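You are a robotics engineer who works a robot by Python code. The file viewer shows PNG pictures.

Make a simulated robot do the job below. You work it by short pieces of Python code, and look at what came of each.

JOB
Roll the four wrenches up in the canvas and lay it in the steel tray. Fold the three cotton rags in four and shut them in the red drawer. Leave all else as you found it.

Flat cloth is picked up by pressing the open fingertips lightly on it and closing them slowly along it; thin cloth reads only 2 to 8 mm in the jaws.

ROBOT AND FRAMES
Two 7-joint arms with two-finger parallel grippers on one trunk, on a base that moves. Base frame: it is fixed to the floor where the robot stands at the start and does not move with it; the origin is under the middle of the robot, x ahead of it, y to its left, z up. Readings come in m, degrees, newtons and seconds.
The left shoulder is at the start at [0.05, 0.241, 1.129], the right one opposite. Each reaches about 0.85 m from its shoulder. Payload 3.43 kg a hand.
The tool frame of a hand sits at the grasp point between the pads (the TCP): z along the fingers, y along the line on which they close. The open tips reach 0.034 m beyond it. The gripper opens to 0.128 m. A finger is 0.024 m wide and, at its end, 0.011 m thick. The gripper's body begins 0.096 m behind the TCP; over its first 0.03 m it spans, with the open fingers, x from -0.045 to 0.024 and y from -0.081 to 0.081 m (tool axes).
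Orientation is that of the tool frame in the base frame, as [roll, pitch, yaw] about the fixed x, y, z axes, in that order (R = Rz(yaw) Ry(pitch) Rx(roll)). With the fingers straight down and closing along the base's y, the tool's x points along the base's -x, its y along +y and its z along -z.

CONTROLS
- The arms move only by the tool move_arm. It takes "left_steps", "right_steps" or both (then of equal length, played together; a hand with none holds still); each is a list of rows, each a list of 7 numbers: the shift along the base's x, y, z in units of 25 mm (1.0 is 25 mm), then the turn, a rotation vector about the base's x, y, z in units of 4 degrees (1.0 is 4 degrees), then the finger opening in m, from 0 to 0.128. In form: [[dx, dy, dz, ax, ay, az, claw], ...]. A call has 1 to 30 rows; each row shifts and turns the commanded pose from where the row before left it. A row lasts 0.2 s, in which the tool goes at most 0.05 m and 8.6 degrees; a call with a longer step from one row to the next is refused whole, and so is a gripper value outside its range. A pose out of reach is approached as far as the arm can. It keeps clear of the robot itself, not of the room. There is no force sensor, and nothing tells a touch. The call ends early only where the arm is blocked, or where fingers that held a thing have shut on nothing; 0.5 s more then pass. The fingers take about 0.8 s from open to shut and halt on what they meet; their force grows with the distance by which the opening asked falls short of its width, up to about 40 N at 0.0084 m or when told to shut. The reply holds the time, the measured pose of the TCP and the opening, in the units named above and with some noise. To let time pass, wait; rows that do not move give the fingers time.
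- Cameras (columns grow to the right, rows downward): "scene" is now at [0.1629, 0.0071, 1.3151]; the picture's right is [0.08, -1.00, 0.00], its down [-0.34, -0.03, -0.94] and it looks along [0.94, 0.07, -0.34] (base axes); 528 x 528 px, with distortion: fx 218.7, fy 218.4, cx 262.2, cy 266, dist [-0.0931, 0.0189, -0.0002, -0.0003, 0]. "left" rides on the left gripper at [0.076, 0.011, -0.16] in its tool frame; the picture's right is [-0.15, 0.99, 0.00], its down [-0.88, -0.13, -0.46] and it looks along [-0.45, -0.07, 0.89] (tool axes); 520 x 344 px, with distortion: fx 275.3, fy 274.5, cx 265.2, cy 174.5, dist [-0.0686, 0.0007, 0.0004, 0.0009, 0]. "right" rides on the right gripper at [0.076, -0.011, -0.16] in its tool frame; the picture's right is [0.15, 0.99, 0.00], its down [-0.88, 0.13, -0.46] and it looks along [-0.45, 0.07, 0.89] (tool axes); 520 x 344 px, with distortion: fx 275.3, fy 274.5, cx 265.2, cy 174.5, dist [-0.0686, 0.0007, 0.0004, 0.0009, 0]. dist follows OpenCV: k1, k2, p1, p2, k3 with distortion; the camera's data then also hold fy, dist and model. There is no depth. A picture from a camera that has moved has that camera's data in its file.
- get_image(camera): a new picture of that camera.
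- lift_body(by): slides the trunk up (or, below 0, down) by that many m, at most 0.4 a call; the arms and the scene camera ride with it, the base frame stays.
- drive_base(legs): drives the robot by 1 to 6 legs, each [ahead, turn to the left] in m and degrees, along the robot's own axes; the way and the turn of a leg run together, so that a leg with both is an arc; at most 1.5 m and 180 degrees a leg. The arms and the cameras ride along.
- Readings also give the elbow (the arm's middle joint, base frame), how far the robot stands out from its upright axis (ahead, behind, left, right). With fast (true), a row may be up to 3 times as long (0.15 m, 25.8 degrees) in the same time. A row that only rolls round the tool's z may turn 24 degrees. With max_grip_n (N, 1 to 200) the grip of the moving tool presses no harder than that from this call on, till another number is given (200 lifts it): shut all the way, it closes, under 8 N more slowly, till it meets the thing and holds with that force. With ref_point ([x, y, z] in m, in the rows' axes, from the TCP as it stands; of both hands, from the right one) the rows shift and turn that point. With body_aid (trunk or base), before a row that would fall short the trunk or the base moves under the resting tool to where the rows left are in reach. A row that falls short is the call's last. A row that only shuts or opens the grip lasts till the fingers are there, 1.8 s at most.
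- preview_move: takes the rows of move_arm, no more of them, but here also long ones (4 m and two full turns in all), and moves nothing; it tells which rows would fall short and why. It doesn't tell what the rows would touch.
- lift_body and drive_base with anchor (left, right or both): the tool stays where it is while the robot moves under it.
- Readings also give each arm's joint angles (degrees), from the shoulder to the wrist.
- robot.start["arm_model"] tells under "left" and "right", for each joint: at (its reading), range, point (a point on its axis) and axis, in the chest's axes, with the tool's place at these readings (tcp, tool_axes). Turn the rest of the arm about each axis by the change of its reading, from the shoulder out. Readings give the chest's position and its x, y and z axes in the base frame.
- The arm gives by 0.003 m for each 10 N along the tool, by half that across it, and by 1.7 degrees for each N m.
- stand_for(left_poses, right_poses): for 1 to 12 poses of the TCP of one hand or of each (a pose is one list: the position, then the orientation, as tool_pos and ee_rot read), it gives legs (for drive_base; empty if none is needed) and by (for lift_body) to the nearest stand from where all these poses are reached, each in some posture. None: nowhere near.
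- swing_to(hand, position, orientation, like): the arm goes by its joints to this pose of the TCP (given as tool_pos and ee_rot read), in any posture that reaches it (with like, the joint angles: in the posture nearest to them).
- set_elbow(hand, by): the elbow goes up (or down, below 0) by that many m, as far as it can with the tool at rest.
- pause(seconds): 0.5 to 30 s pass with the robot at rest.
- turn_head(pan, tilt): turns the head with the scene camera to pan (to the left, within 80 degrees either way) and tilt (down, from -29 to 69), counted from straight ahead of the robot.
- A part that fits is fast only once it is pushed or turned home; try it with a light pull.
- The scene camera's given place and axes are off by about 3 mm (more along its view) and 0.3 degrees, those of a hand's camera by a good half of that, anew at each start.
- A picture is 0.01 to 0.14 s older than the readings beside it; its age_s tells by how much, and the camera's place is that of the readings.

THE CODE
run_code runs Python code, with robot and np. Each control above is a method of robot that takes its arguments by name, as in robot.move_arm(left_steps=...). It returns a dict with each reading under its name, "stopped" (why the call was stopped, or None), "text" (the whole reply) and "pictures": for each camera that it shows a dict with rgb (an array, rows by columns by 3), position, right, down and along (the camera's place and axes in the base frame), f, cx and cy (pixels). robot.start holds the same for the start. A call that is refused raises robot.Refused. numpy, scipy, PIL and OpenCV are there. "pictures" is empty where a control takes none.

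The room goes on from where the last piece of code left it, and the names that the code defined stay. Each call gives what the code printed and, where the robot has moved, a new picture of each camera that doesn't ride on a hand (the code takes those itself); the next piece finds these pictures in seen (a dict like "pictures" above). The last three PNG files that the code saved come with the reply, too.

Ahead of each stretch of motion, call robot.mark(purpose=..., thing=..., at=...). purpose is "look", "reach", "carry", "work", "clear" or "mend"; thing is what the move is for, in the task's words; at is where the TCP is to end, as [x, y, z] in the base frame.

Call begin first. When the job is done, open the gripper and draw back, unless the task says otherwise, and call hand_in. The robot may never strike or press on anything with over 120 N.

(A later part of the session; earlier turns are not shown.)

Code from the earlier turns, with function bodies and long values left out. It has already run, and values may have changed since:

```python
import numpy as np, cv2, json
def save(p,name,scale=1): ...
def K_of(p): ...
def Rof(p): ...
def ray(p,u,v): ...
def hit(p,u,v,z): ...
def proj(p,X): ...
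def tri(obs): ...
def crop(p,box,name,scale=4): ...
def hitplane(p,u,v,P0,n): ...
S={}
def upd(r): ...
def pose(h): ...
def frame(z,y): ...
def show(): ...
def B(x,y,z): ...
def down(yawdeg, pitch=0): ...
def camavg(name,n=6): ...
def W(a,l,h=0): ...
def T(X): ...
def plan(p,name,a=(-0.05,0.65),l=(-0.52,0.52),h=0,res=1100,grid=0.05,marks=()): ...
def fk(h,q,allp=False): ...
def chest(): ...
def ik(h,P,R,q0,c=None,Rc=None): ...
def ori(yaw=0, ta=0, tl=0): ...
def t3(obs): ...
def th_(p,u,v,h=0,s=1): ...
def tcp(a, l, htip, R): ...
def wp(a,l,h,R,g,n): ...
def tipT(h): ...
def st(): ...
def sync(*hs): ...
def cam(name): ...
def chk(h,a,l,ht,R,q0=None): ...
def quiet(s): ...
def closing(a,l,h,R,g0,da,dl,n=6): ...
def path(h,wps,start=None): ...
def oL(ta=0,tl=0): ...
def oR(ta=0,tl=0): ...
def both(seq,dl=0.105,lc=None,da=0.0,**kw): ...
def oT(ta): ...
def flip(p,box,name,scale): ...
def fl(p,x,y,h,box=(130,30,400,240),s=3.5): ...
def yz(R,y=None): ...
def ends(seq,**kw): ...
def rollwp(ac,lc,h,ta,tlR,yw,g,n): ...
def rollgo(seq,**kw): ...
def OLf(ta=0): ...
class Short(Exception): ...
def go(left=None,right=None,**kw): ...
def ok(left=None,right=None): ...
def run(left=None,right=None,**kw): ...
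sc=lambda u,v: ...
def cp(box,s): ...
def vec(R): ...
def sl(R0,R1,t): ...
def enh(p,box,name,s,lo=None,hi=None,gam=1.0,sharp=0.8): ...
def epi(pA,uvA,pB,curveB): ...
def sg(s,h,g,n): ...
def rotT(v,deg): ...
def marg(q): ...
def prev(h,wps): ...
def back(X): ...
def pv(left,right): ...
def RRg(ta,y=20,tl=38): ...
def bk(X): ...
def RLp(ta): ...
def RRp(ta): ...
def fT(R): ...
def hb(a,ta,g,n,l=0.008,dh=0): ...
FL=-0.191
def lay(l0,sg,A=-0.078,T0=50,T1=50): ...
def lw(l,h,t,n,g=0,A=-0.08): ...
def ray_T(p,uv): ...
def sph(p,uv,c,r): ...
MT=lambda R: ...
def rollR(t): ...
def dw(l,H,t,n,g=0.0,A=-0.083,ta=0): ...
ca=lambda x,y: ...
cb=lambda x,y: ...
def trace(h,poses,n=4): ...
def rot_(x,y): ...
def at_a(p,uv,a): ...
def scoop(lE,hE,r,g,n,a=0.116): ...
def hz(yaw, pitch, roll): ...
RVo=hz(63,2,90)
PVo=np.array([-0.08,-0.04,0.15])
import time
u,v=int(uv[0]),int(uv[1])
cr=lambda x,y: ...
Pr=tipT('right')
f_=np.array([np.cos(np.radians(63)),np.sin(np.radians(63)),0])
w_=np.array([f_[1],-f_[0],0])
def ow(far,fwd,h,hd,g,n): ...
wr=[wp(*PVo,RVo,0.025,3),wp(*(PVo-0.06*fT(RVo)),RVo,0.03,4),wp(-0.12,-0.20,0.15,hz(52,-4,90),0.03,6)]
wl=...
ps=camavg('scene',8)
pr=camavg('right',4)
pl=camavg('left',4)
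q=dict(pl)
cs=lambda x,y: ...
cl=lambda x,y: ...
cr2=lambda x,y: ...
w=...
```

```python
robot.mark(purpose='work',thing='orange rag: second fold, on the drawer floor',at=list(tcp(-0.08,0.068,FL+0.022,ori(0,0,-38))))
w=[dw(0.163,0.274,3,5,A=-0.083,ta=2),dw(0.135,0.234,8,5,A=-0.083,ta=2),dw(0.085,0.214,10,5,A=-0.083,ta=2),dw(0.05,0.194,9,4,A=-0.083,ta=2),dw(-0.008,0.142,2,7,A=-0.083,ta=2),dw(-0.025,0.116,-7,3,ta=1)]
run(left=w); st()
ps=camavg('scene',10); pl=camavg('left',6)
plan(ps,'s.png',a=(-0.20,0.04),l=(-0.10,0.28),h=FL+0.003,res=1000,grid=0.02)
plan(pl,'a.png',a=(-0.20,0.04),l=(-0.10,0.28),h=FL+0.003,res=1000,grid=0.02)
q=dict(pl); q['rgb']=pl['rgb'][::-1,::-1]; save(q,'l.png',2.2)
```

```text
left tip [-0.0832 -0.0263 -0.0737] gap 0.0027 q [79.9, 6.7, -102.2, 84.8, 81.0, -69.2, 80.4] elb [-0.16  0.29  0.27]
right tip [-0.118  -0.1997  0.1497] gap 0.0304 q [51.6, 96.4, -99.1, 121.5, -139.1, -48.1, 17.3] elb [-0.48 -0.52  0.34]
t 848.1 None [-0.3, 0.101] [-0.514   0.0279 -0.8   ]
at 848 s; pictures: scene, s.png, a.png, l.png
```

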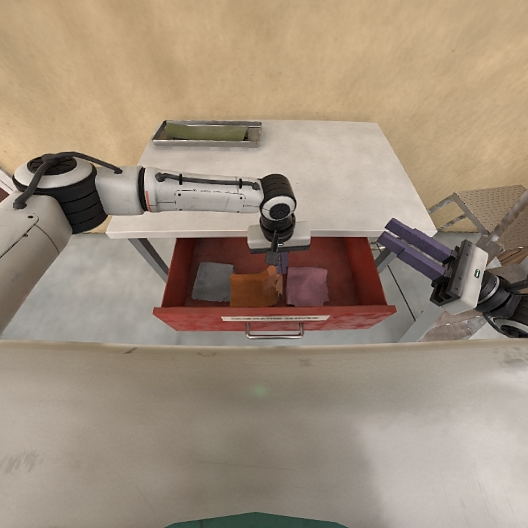

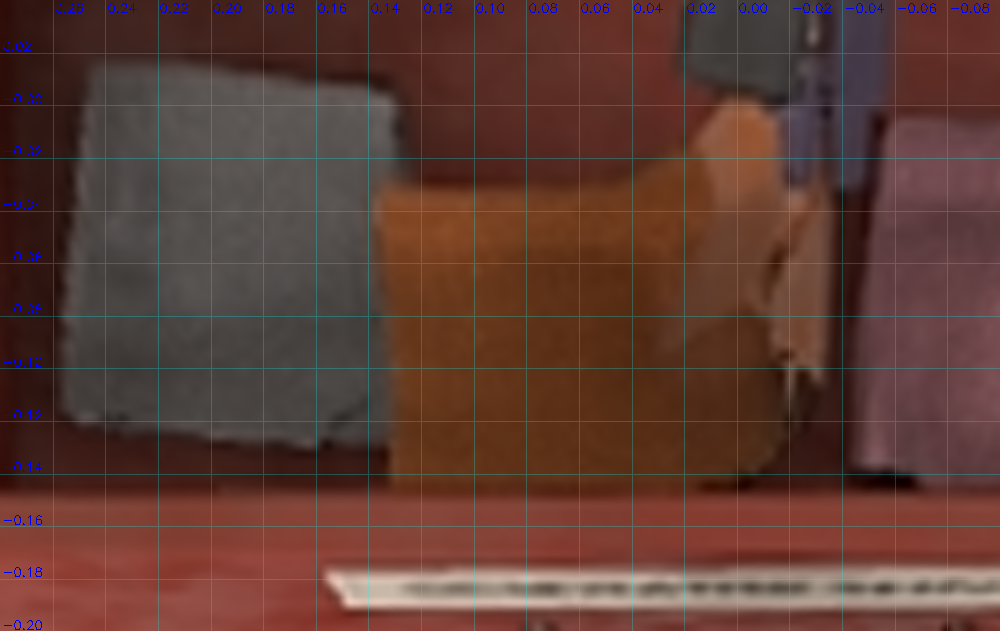

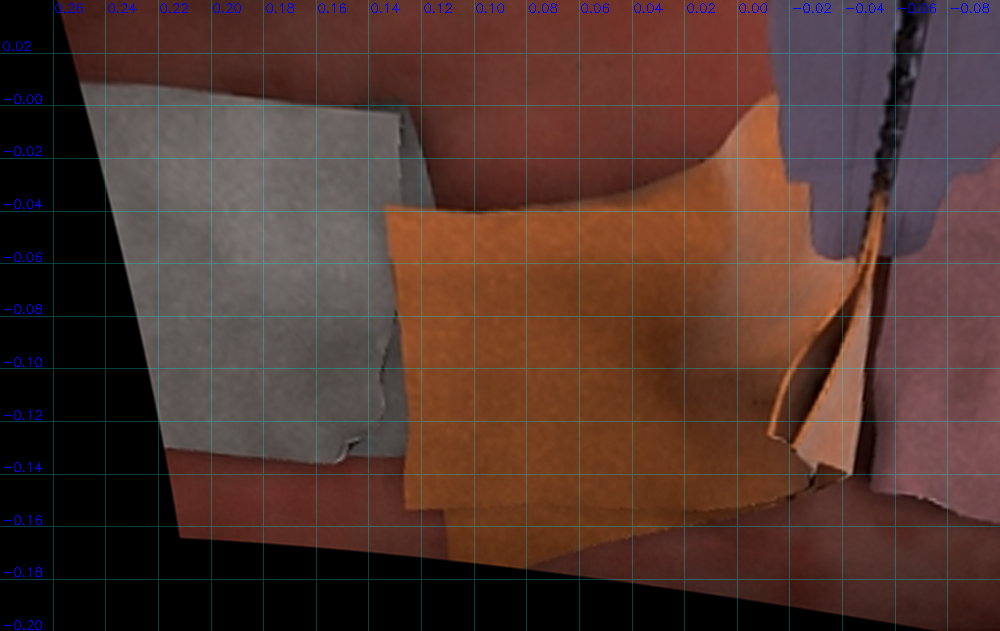

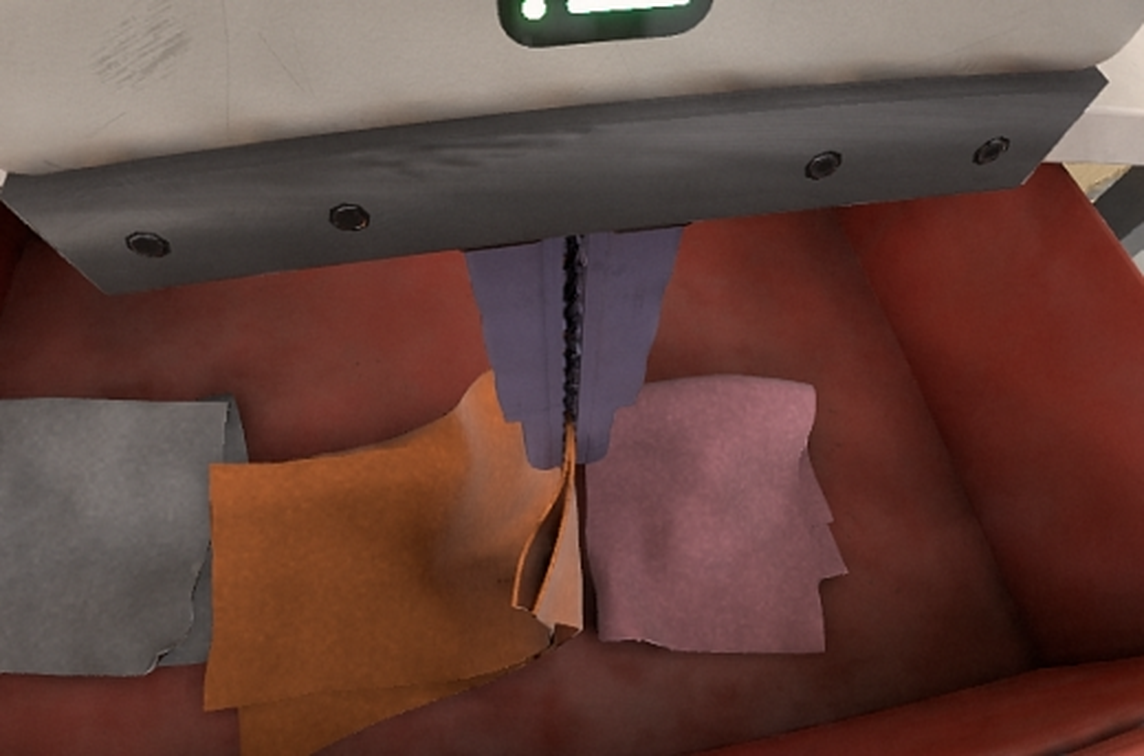

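```python
import inspect
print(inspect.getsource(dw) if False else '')
st()
ps=camavg('scene',3); save(ps,'s',2)
pr=camavg('right',3); save(pr,'r',2)
pl=camavg('left',3); save(pl,'l',2)
print(tipT('left'),tipT('right'))
```

```text
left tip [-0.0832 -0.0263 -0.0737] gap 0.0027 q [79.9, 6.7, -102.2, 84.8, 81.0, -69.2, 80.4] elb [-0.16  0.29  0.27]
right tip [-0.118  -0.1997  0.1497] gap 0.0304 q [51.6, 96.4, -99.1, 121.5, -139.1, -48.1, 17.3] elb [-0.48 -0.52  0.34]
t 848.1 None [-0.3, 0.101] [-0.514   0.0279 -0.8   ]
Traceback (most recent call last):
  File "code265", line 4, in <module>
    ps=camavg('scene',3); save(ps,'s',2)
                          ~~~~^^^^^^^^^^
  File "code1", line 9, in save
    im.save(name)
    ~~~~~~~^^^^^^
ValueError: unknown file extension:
at 848 s; pictures: none, as the robot has not moved
```

```python
ps=camavg('scene',3); save(ps,'s.png',2)
pr=camavg('right',3); save(pr,'r.png',2)
pl=camavg('left',3); save(pl,'l.png',2)
print(tipT('left'),tipT('right'))
```

```text
[-0.08318514 -0.02626985 -0.07366266] [-0.11803988 -0.19970595  0.14967128]
at 848 s; pictures: s.png, r.png, l.png
```

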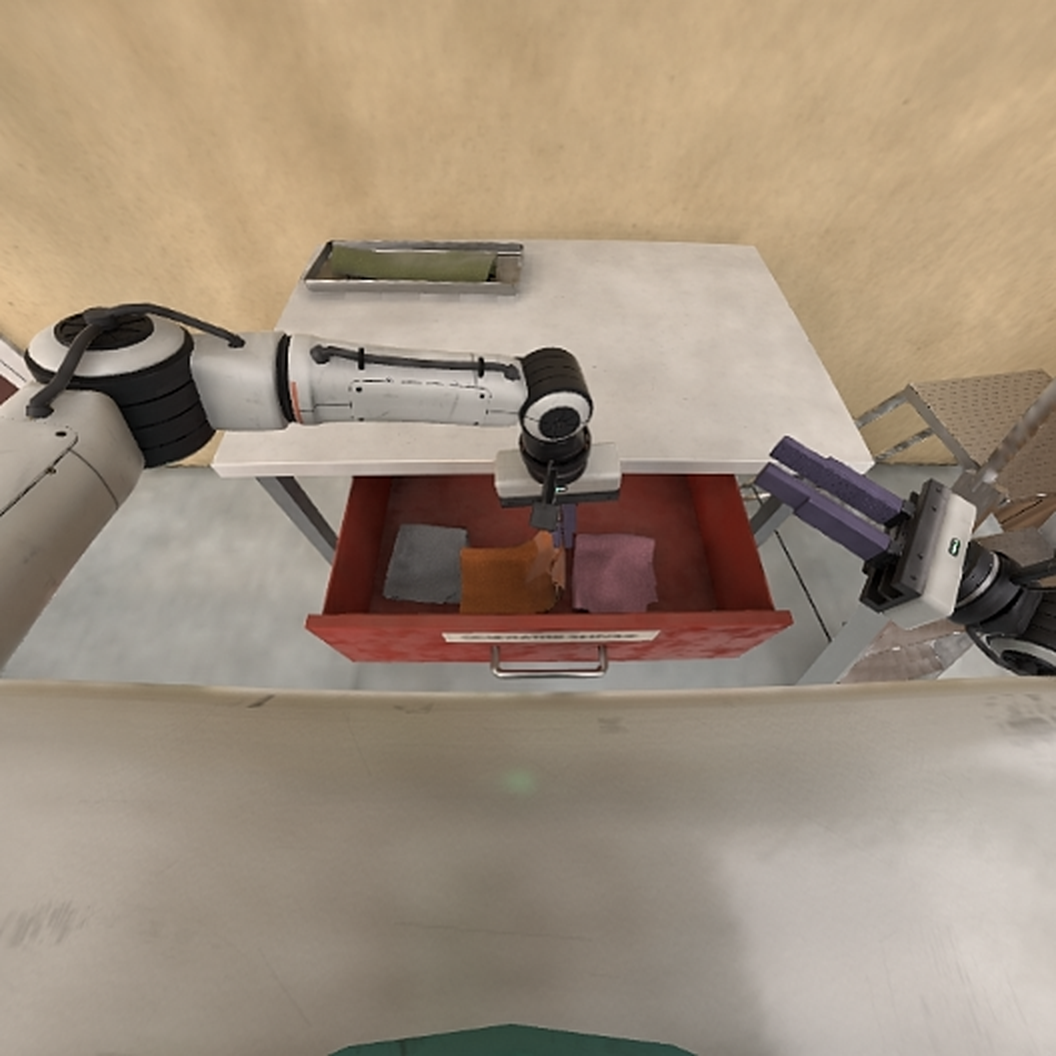

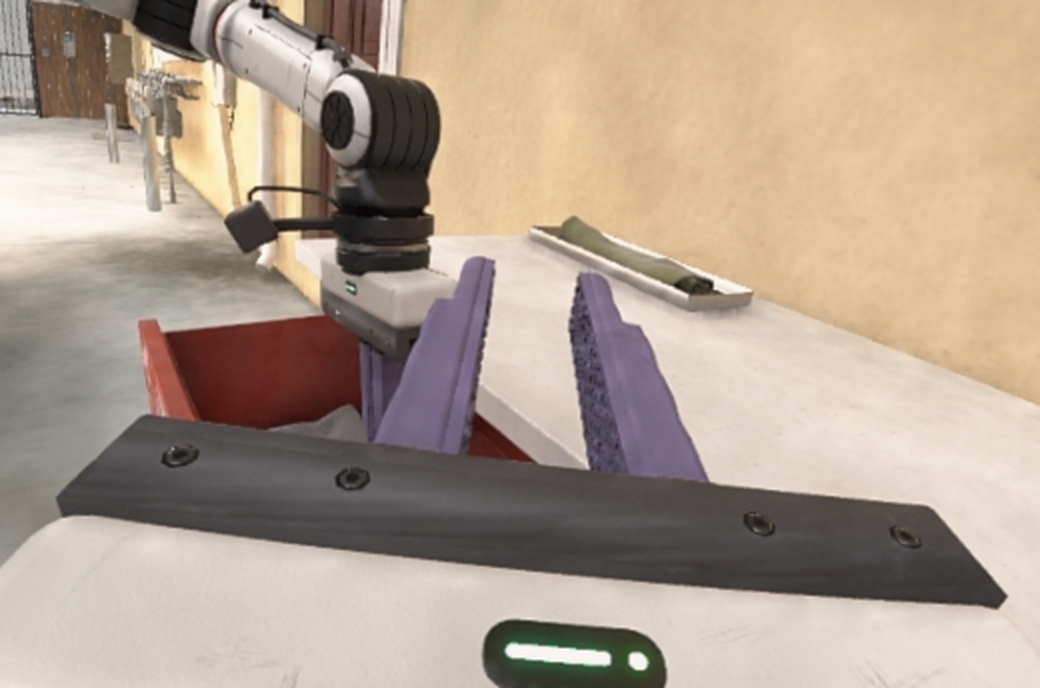

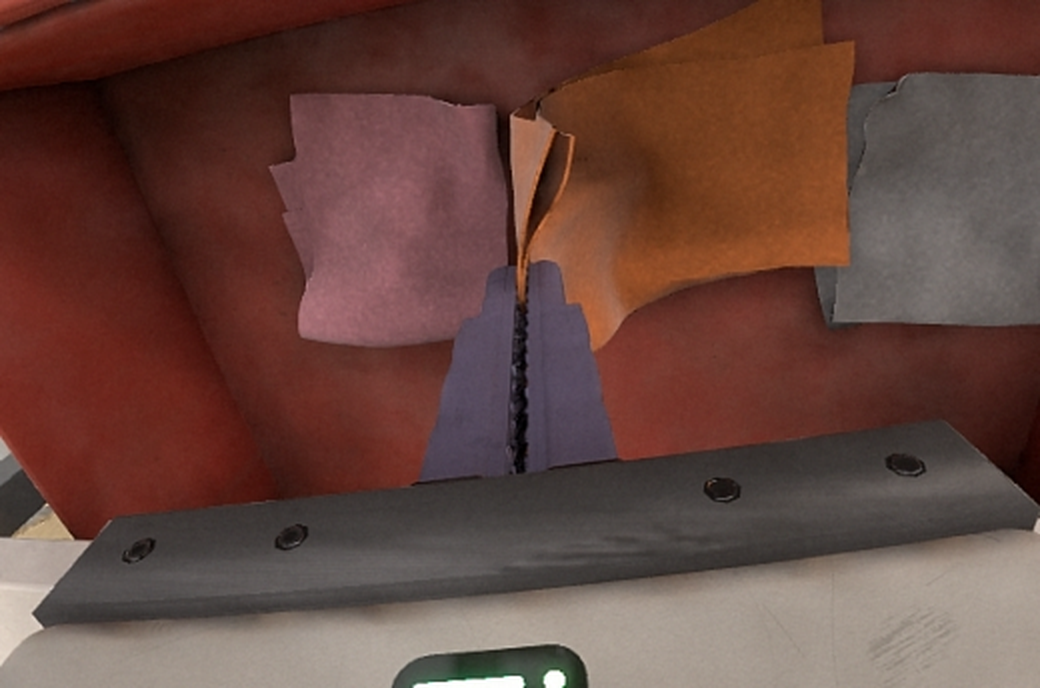

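```python
robot.mark(purpose="work",thing="orange cotton rag (second fold, in the red drawer)",at=[float(x) for x in W(-0.083,-0.052,FL+0.128)])
wps=[dw(-0.052,0.128,-14,5)]
run(left=wps)
st()
pl=camavg('left',3); save(pl,'l.png',2)
ps=camavg('scene',3)
plan(ps,'ps.png',a=(-0.22,0.04),l=(-0.28,0.28),h=FL+0.005,res=0.0006,grid=0.02)
plan(pl,'pl.png',a=(-0.22,0.04),l=(-0.28,0.28),h=FL+0.005,res=0.0006,grid=0.02)
```

```text
left tip [-0.0832 -0.0538 -0.0628] gap 0.0027 q [78.3, 7.8, -99.0, 84.9, 81.8, -65.3, 78.6] elb [-0.16  0.29  0.26]
right tip [-0.1179 -0.1998  0.1496] gap 0.0304 q [51.6, 96.4, -99.1, 121.5, -139.0, -48.1, 17.3] elb [-0.48 -0.52  0.34]
t 849.7 None [-0.3, 0.101] [-0.514   0.0279 -0.8   ]
Traceback (most recent call last):
  File "code267", line 7, in <module>
    plan(ps,'ps.png',a=(-0.22,0.04),l=(-0.28,0.28),h=FL+0.005,res=0.0006,grid=0.02)
    ~~~~^^^^^^^^^^^^^^^^^^^^^^^^^^^^^^^^^^^^^^^^^^^^^^^^^^^^^^^^^^^^^^^^^^^^^^^^^^^
  File "code35", line 19, in plan
    im=cv2.remap(np.asarray(p['rgb']).astype(np.float32),mx.astype(np.float32),my.astype(np.float32),cv2.INTER_CUBIC)
cv2.error: OpenCV(4.12.0) /io/opencv/modules/imgproc/src/imgwarp.cpp:1703: error: (-215:Assertion failed) !_map1.empty() in function 'remap'
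at 850 s; pictures: scene, l.png
```

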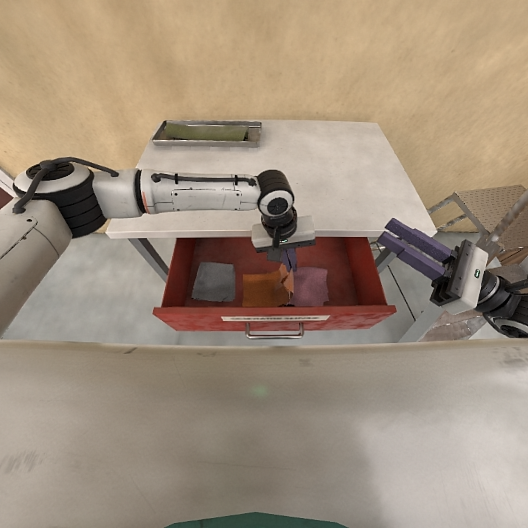

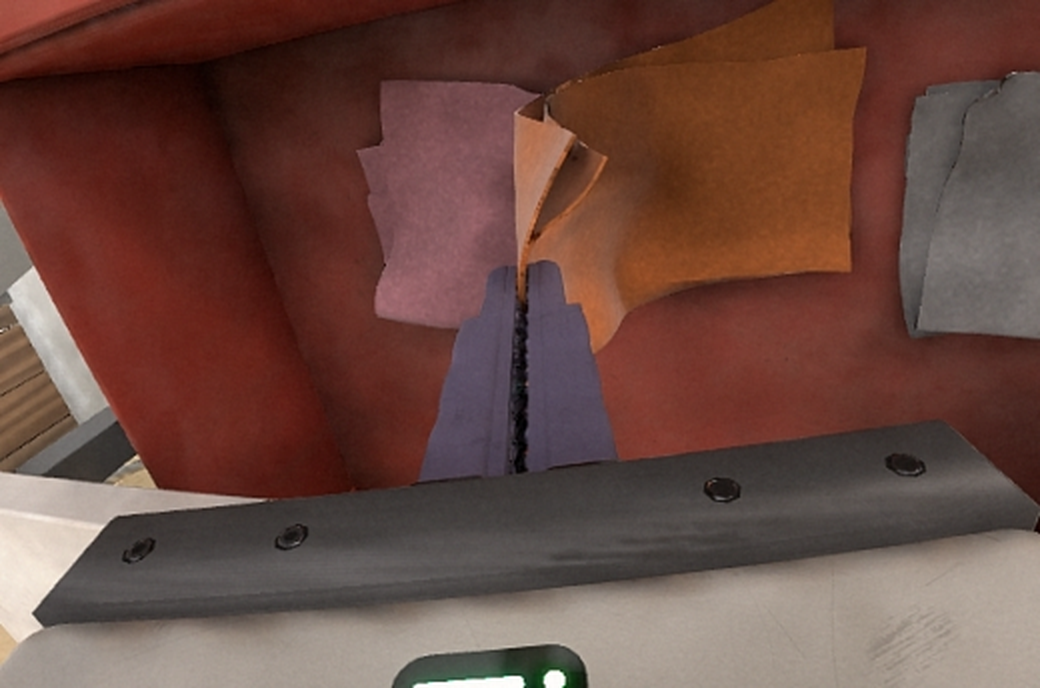

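```python
plan(ps,'ps.png',a=(-0.22,0.04),l=(0.28,-0.28),h=FL+0.005,res=0.0006,grid=0.02)
plan(pl,'pl.png',a=(-0.22,0.04),l=(0.28,-0.28),h=FL+0.005,res=0.0006,grid=0.02)
for px in [(865,48),(850,270),(833,0),(620,312),(595,348)]:
    print(px, th_(pl,px[0]/2,px[1]/2,FL+0.006) if True else '')
```

```text
Traceback (most recent call last):
  File "code268", line 1, in <module>
    plan(ps,'ps.png',a=(-0.22,0.04),l=(0.28,-0.28),h=FL+0.005,res=0.0006,grid=0.02)
    ~~~~^^^^^^^^^^^^^^^^^^^^^^^^^^^^^^^^^^^^^^^^^^^^^^^^^^^^^^^^^^^^^^^^^^^^^^^^^^^
  File "code35", line 19, in plan
    im=cv2.remap(np.asarray(p['rgb']).astype(np.float32),mx.astype(np.float32),my.astype(np.float32),cv2.INTER_CUBIC)
cv2.error: OpenCV(4.12.0) /io/opencv/modules/imgproc/src/imgwarp.cpp:1703: error: (-215:Assertion failed) !_map1.empty() in function 'remap'
at 850 s; pictures: none, as the robot has not moved
```

```python
plan(ps,'ps.png',a=(-0.22,0.04),l=(-0.28,0.28),h=FL+0.005,res=2000,grid=0.02)
plan(pl,'pl.png',a=(-0.22,0.04),l=(-0.28,0.28),h=FL+0.005,res=2000,grid=0.02)
for px in [(865,48),(850,270),(833,0),(620,312),(595,348),(915,97),(912,337)]:
    print(px, th_(pl,px[0],px[1],FL+0.008,2))
```

```text
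(865, 48) [-0.1519  0.0859 -0.183 ]
(850, 270) [-0.0424  0.0887 -0.183 ]
(833, 0) [-0.1737  0.0708 -0.183 ]
(620, 312) [-0.0216 -0.0371 -0.183 ]
(595, 348) [ 0.0029 -0.0547 -0.183 ]
(915, 97) [-0.1283  0.1099 -0.183 ]
(912, 337) [-0.0008  0.1257 -0.183 ]
at 850 s; pictures: ps.png, pl.png
```

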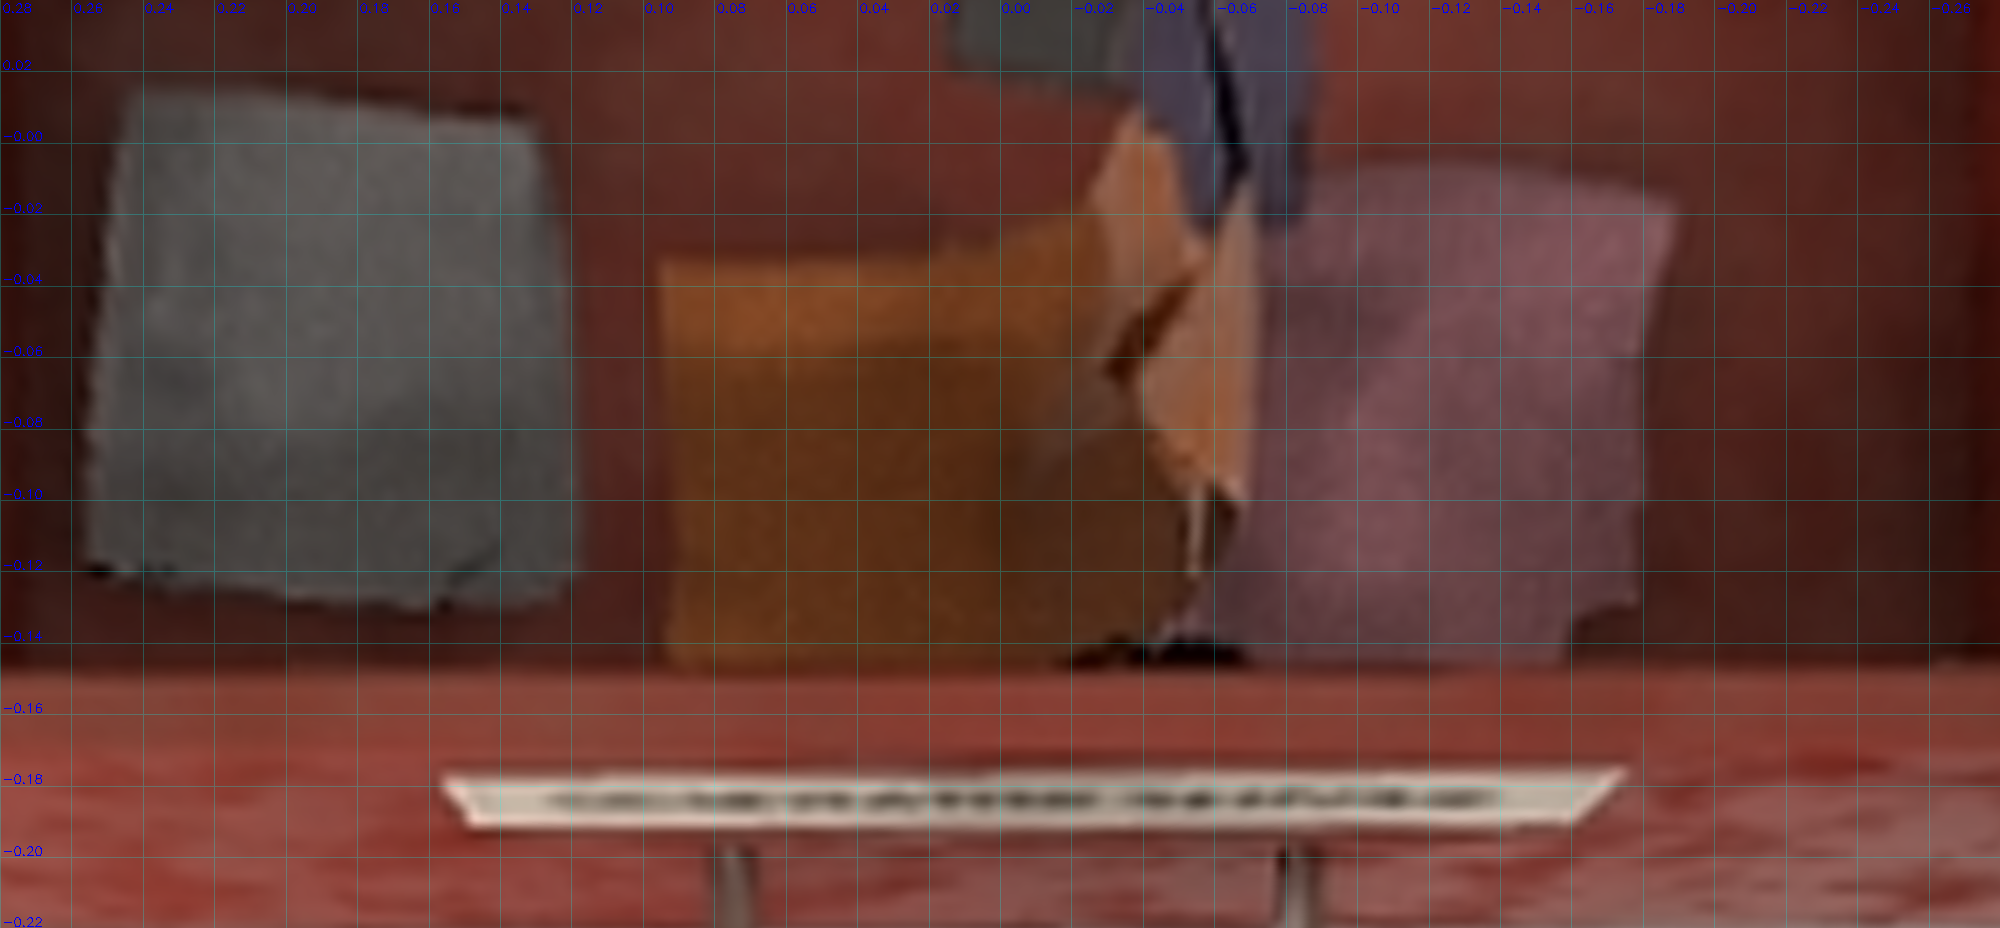

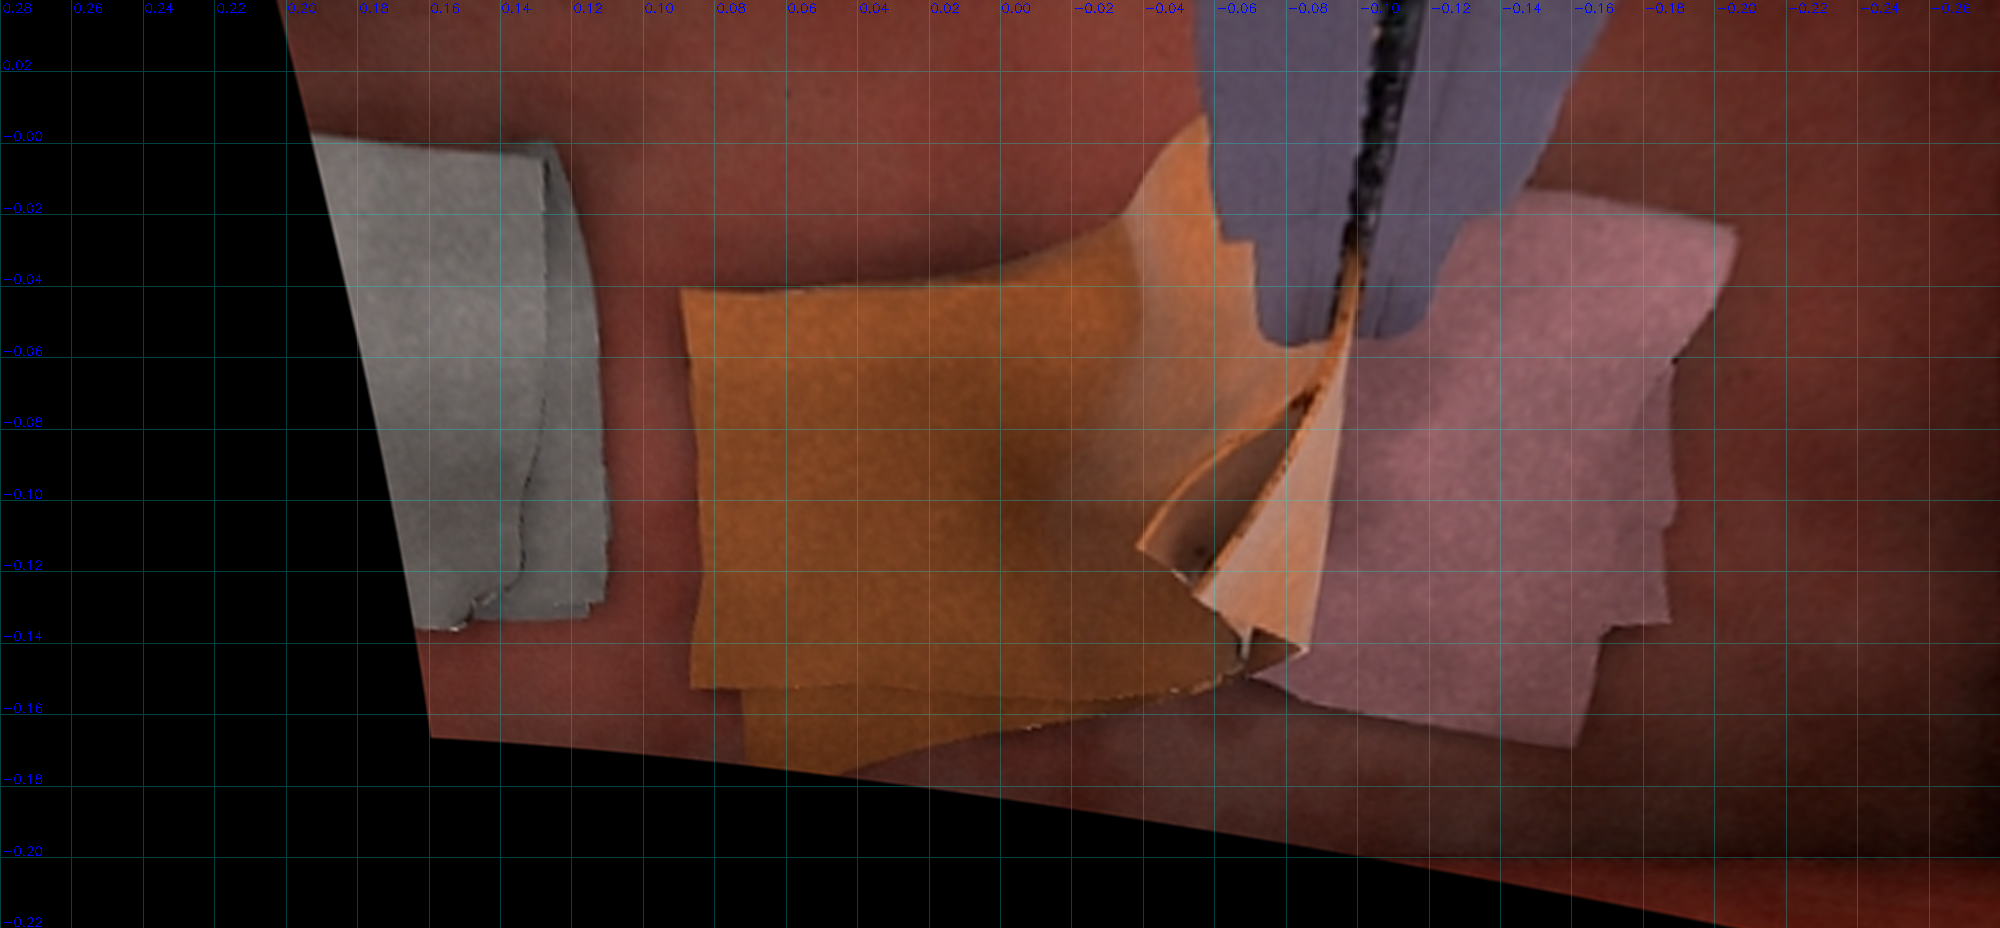

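```python
def clr(l,H,t,A,ta):
    R=ori(0,ta,t); P=tcp(A,l,FL+H,R)
    out={}
    pts={'cam':[0.076,0.011,-0.16]}
    for nm,z in (('b0',-0.096),('b1',-0.132)):
        for x in (-0.045,0.024):
            for y in (-0.081,0.081): pts[f'{nm}{x}{y}']=[x,y,z]
    for k,v in pts.items():
        q=T(P+R@np.array(v)); q[2]-=FL; out[k]=np.round(q,3)
    return out
try:
    for k,v in clr(0.058,0.022,-38,-0.092,-3).items(): print(k,v)
    print(clr(0.058,0.022,-38,-0.083,0)['cam'])
except Exception as e: print('err',e)
wps=[dw(-0.036,0.114,-17,2,A=-0.086,ta=-1),dw(-0.011,0.102,-23,2,A=-0.089,ta=-2),dw(0.026,0.074,-34,4,A=-0.092,ta=-3)]
print(prev('left',wps+[dw(0.047,0.045,-38,3,A=-0.092,ta=-3),dw(0.058,0.022,-38,3,A=-0.092,ta=-3),dw(0.095,0.03,-34,3,A=-0.092,ta=-3)]))
```

```text
err matmul: Input operand 0 does not have enough dimensions (has 0, gufunc core with signature (n?,k),(k,m?)->(n?,m?) requires 1)
ok
at 850 s; pictures: scene
```

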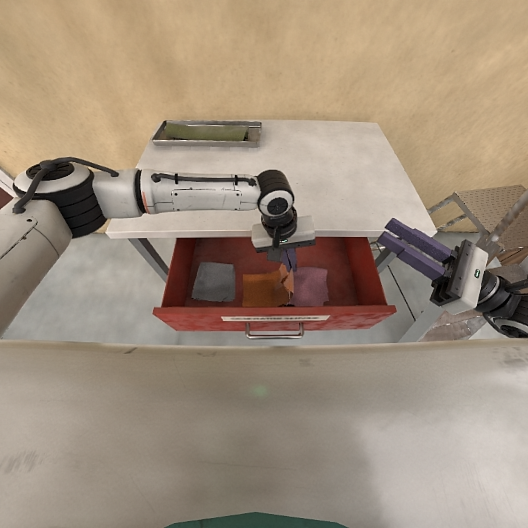

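```python
def clr(l,H,t,A,ta):
    R=ori(0,ta,t); P=tcp(A,l,FL+H,R)
    out={}
    pts={'tip':[0,0,0.034],'cam':[0.076,0.011,-0.16]}
    for nm,z in (('b0',-0.096),('b1',-0.132)):
        for x in (-0.045,0.024):
            for y in (-0.081,0.081): pts[f'{nm} {x} {y}']=[x,y,z]
    for k,v in pts.items():
        q=np.array(T(P+R.apply(np.array(v)))); q[2]-=FL; out[k]=np.round(q,3)
    return out
for k,v in clr(0.058,0.022,-38,-0.092,-3).items(): print(k,v)
print(clr(0.058,0.022,-38,-0.083,0)['cam'])
for k,v in clr(0.095,0.03,-34,-0.092,-3).items(): print(k,v)
```

```text
tip [-0.092  0.058  0.022]
cam [-0.16   0.186  0.172]
b0 -0.045 -0.081 [-0.039  0.074  0.172]
b0 -0.045 0.081 [-0.044  0.202  0.072]
b0 0.024 -0.081 [-0.108  0.074  0.175]
b0 0.024 0.081 [-0.113  0.202  0.076]
b1 -0.045 -0.081 [-0.038  0.096  0.2  ]
b1 -0.045 0.081 [-0.043  0.224  0.1  ]
b1 0.024 -0.081 [-0.107  0.096  0.204]
b1 0.024 0.081 [-0.112  0.224  0.104]
[-0.159  0.186  0.168]
tip [-0.092  0.095  0.03 ]
cam [-0.16   0.213  0.188]
b0 -0.045 -0.081 [-0.039  0.101  0.181]
b0 -0.045 0.081 [-0.044  0.235  0.09 ]
b0 0.024 -0.081 [-0.108  0.101  0.184]
b0 0.024 0.081 [-0.113  0.235  0.094]
b1 -0.045 -0.081 [-0.037  0.121  0.21 ]
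b1 -0.045 0.081 [-0.042  0.255  0.12 ]
b1 0.024 -0.081 [-0.106  0.121  0.214]
b1 0.024 0.081 [-0.111  0.255  0.123]
at 850 s; pictures: none, as the robot has not moved
```

```python
robot.mark(purpose="work",thing="orange cotton rag (second fold, in the red drawer)",at=[float(x) for x in W(-0.092,0.026,FL+0.074)])
run(left=wps)
st()
pl=camavg('left',3); save(pl,'l.png',2)
ps=camavg('scene',3)
enh(ps,(185,230,345,320),'s.png',7)
```

```text
left tip [-0.0921  0.0239 -0.1167] gap 0.0027 q [63.9, 32.7, -95.5, 92.4, 89.8, -44.4, 52.8] elb [-0.22  0.42  0.21]
right tip [-0.118  -0.1999  0.1496] gap 0.0304 q [51.6, 96.4, -99.0, 121.6, -139.1, -48.0, 17.4] elb [-0.48 -0.52  0.34]
t 852.0 None [-0.3, 0.101] [-0.514   0.0279 -0.8   ]
at 853 s; pictures: scene, l.png, s.png
```

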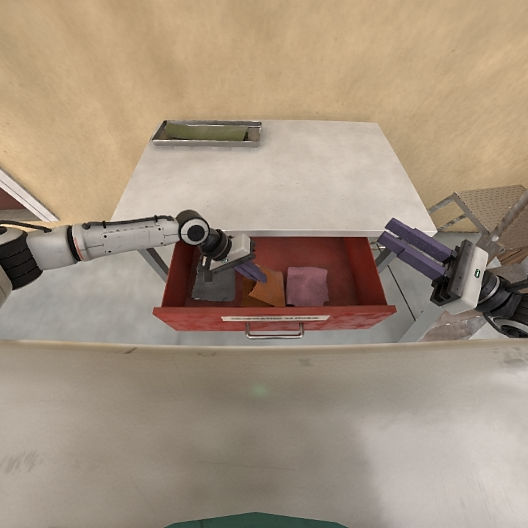

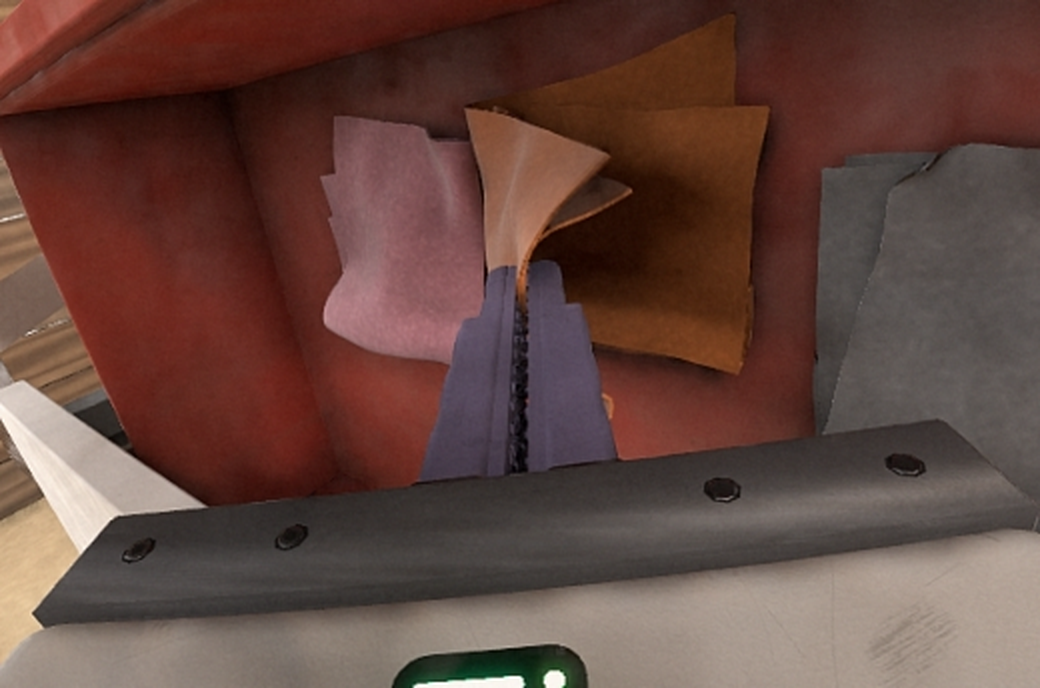

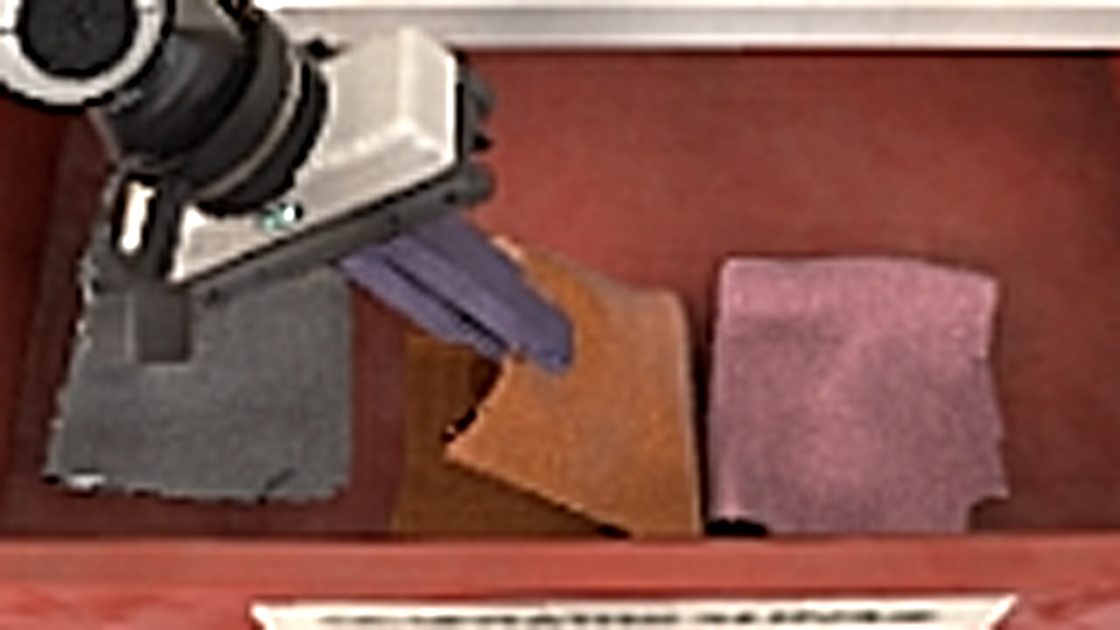

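```python
robot.mark(purpose="work",thing="orange cotton rag (second fold, in the red drawer)",at=[float(x) for x in W(-0.093,0.057,FL+0.024)])
run(left=[dw(0.050,0.047,-38,3,A=-0.093,ta=-3),dw(0.057,0.024,-38,3,A=-0.093,ta=-3)])
st()
pl=camavg('left',3); save(pl,'l.png',2)
ps=camavg('scene',3)
enh(ps,(185,230,345,320),'s.png',7)
plan(pl,'pl.png',a=(-0.22,0.04),l=(-0.2,0.2),h=FL+0.01,res=1300,grid=0.02)
```

```text
left tip [-0.0934  0.0551 -0.1663] gap 0.0027 q [56.1, 35.7, -93.9, 85.5, 98.1, -39.5, 35.4] elb [-0.24  0.44  0.18]
right tip [-0.1179 -0.1997  0.1497] gap 0.0304 q [51.6, 96.5, -99.0, 121.6, -139.1, -48.0, 17.4] elb [-0.48 -0.52  0.34]
t 854.1 None [-0.3, 0.101] [-0.514   0.0279 -0.8   ]
at 855 s; pictures: scene, l.png, s.png, pl.png
```

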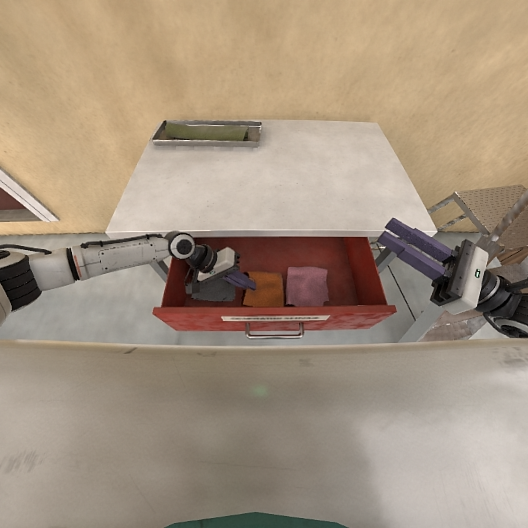

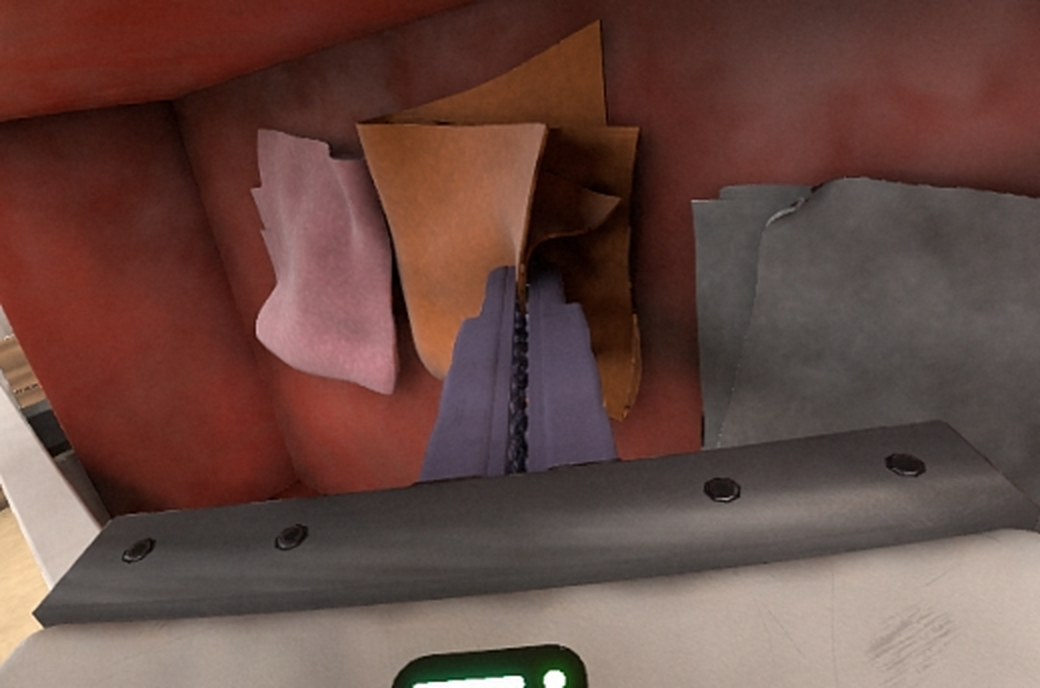

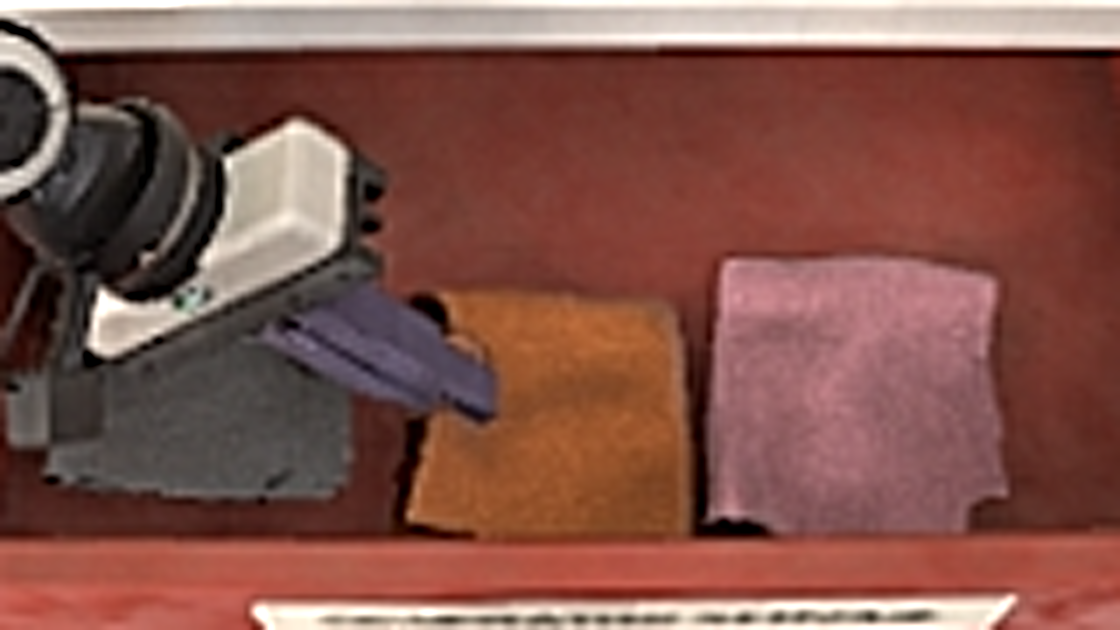

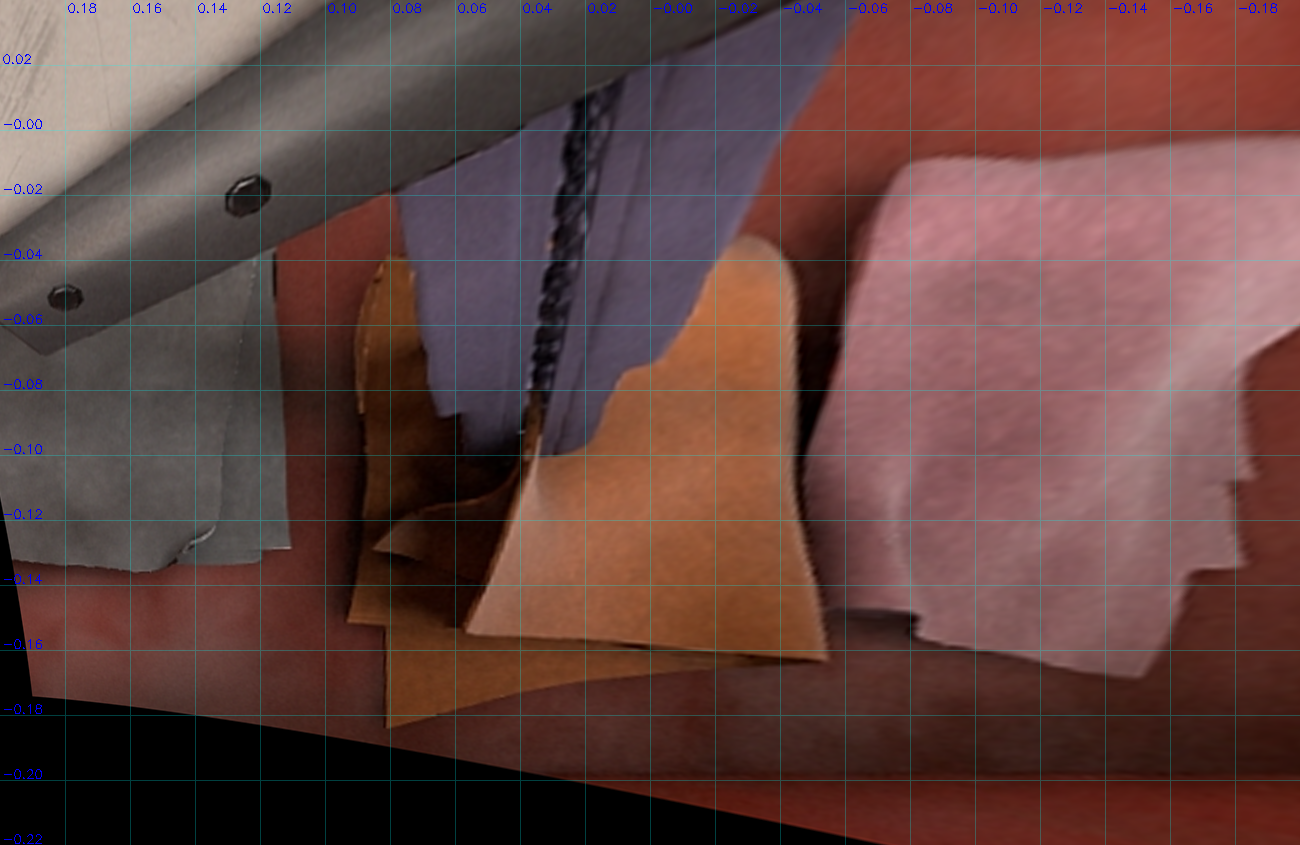

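```python
robot.mark(purpose="clear",thing="orange cotton rag",at=[float(x) for x in W(-0.093,0.085,FL+0.15)])
w1=[dw(0.058,0.030,-38,3,g=0.02,A=-0.093,ta=-3),dw(0.097,0.031,-34,5,g=0.02,A=-0.093,ta=-3),dw(0.102,0.062,-29,2,g=0.02,A=-0.093,ta=-3),dw(0.08,0.15,-20,4,g=0.02,A=-0.095,ta=0)]
for w in [(0.097,0.031,-34),(0.102,0.062,-29)]:
    c=clr(*w,-0.093,-3); print(c['b1 0.024 0.081'],c['b0 0.024 0.081'])
run(left=w1)
st()
pl=camavg('left',3); save(pl,'l.png',2)
ps=camavg('scene',3)
enh(ps,(185,230,345,320),'s.png',7)
plan(pl,'pl.png',a=(-0.22,0.04),l=(-0.28,0.28),h=FL+0.01,res=1600,grid=0.02)
```

```text
[-0.112  0.257  0.124] [-0.114  0.237  0.095]
[-0.111  0.253  0.169] [-0.113  0.236  0.138]
left tip [-0.0952  0.0781 -0.0402] gap 0.0195 q [78.8, 37.0, -97.6, 106.6, 84.3, -60.3, 69.4] elb [-0.21  0.44  0.28]
right tip [-0.1179 -0.1996  0.1496] gap 0.0304 q [51.6, 96.4, -99.1, 121.6, -139.1, -48.0, 17.4] elb [-0.48 -0.52  0.34]
t 857.8 None [-0.3, 0.101] [-0.514   0.0279 -0.8   ]
at 858 s; pictures: scene, l.png, s.png, pl.png
```

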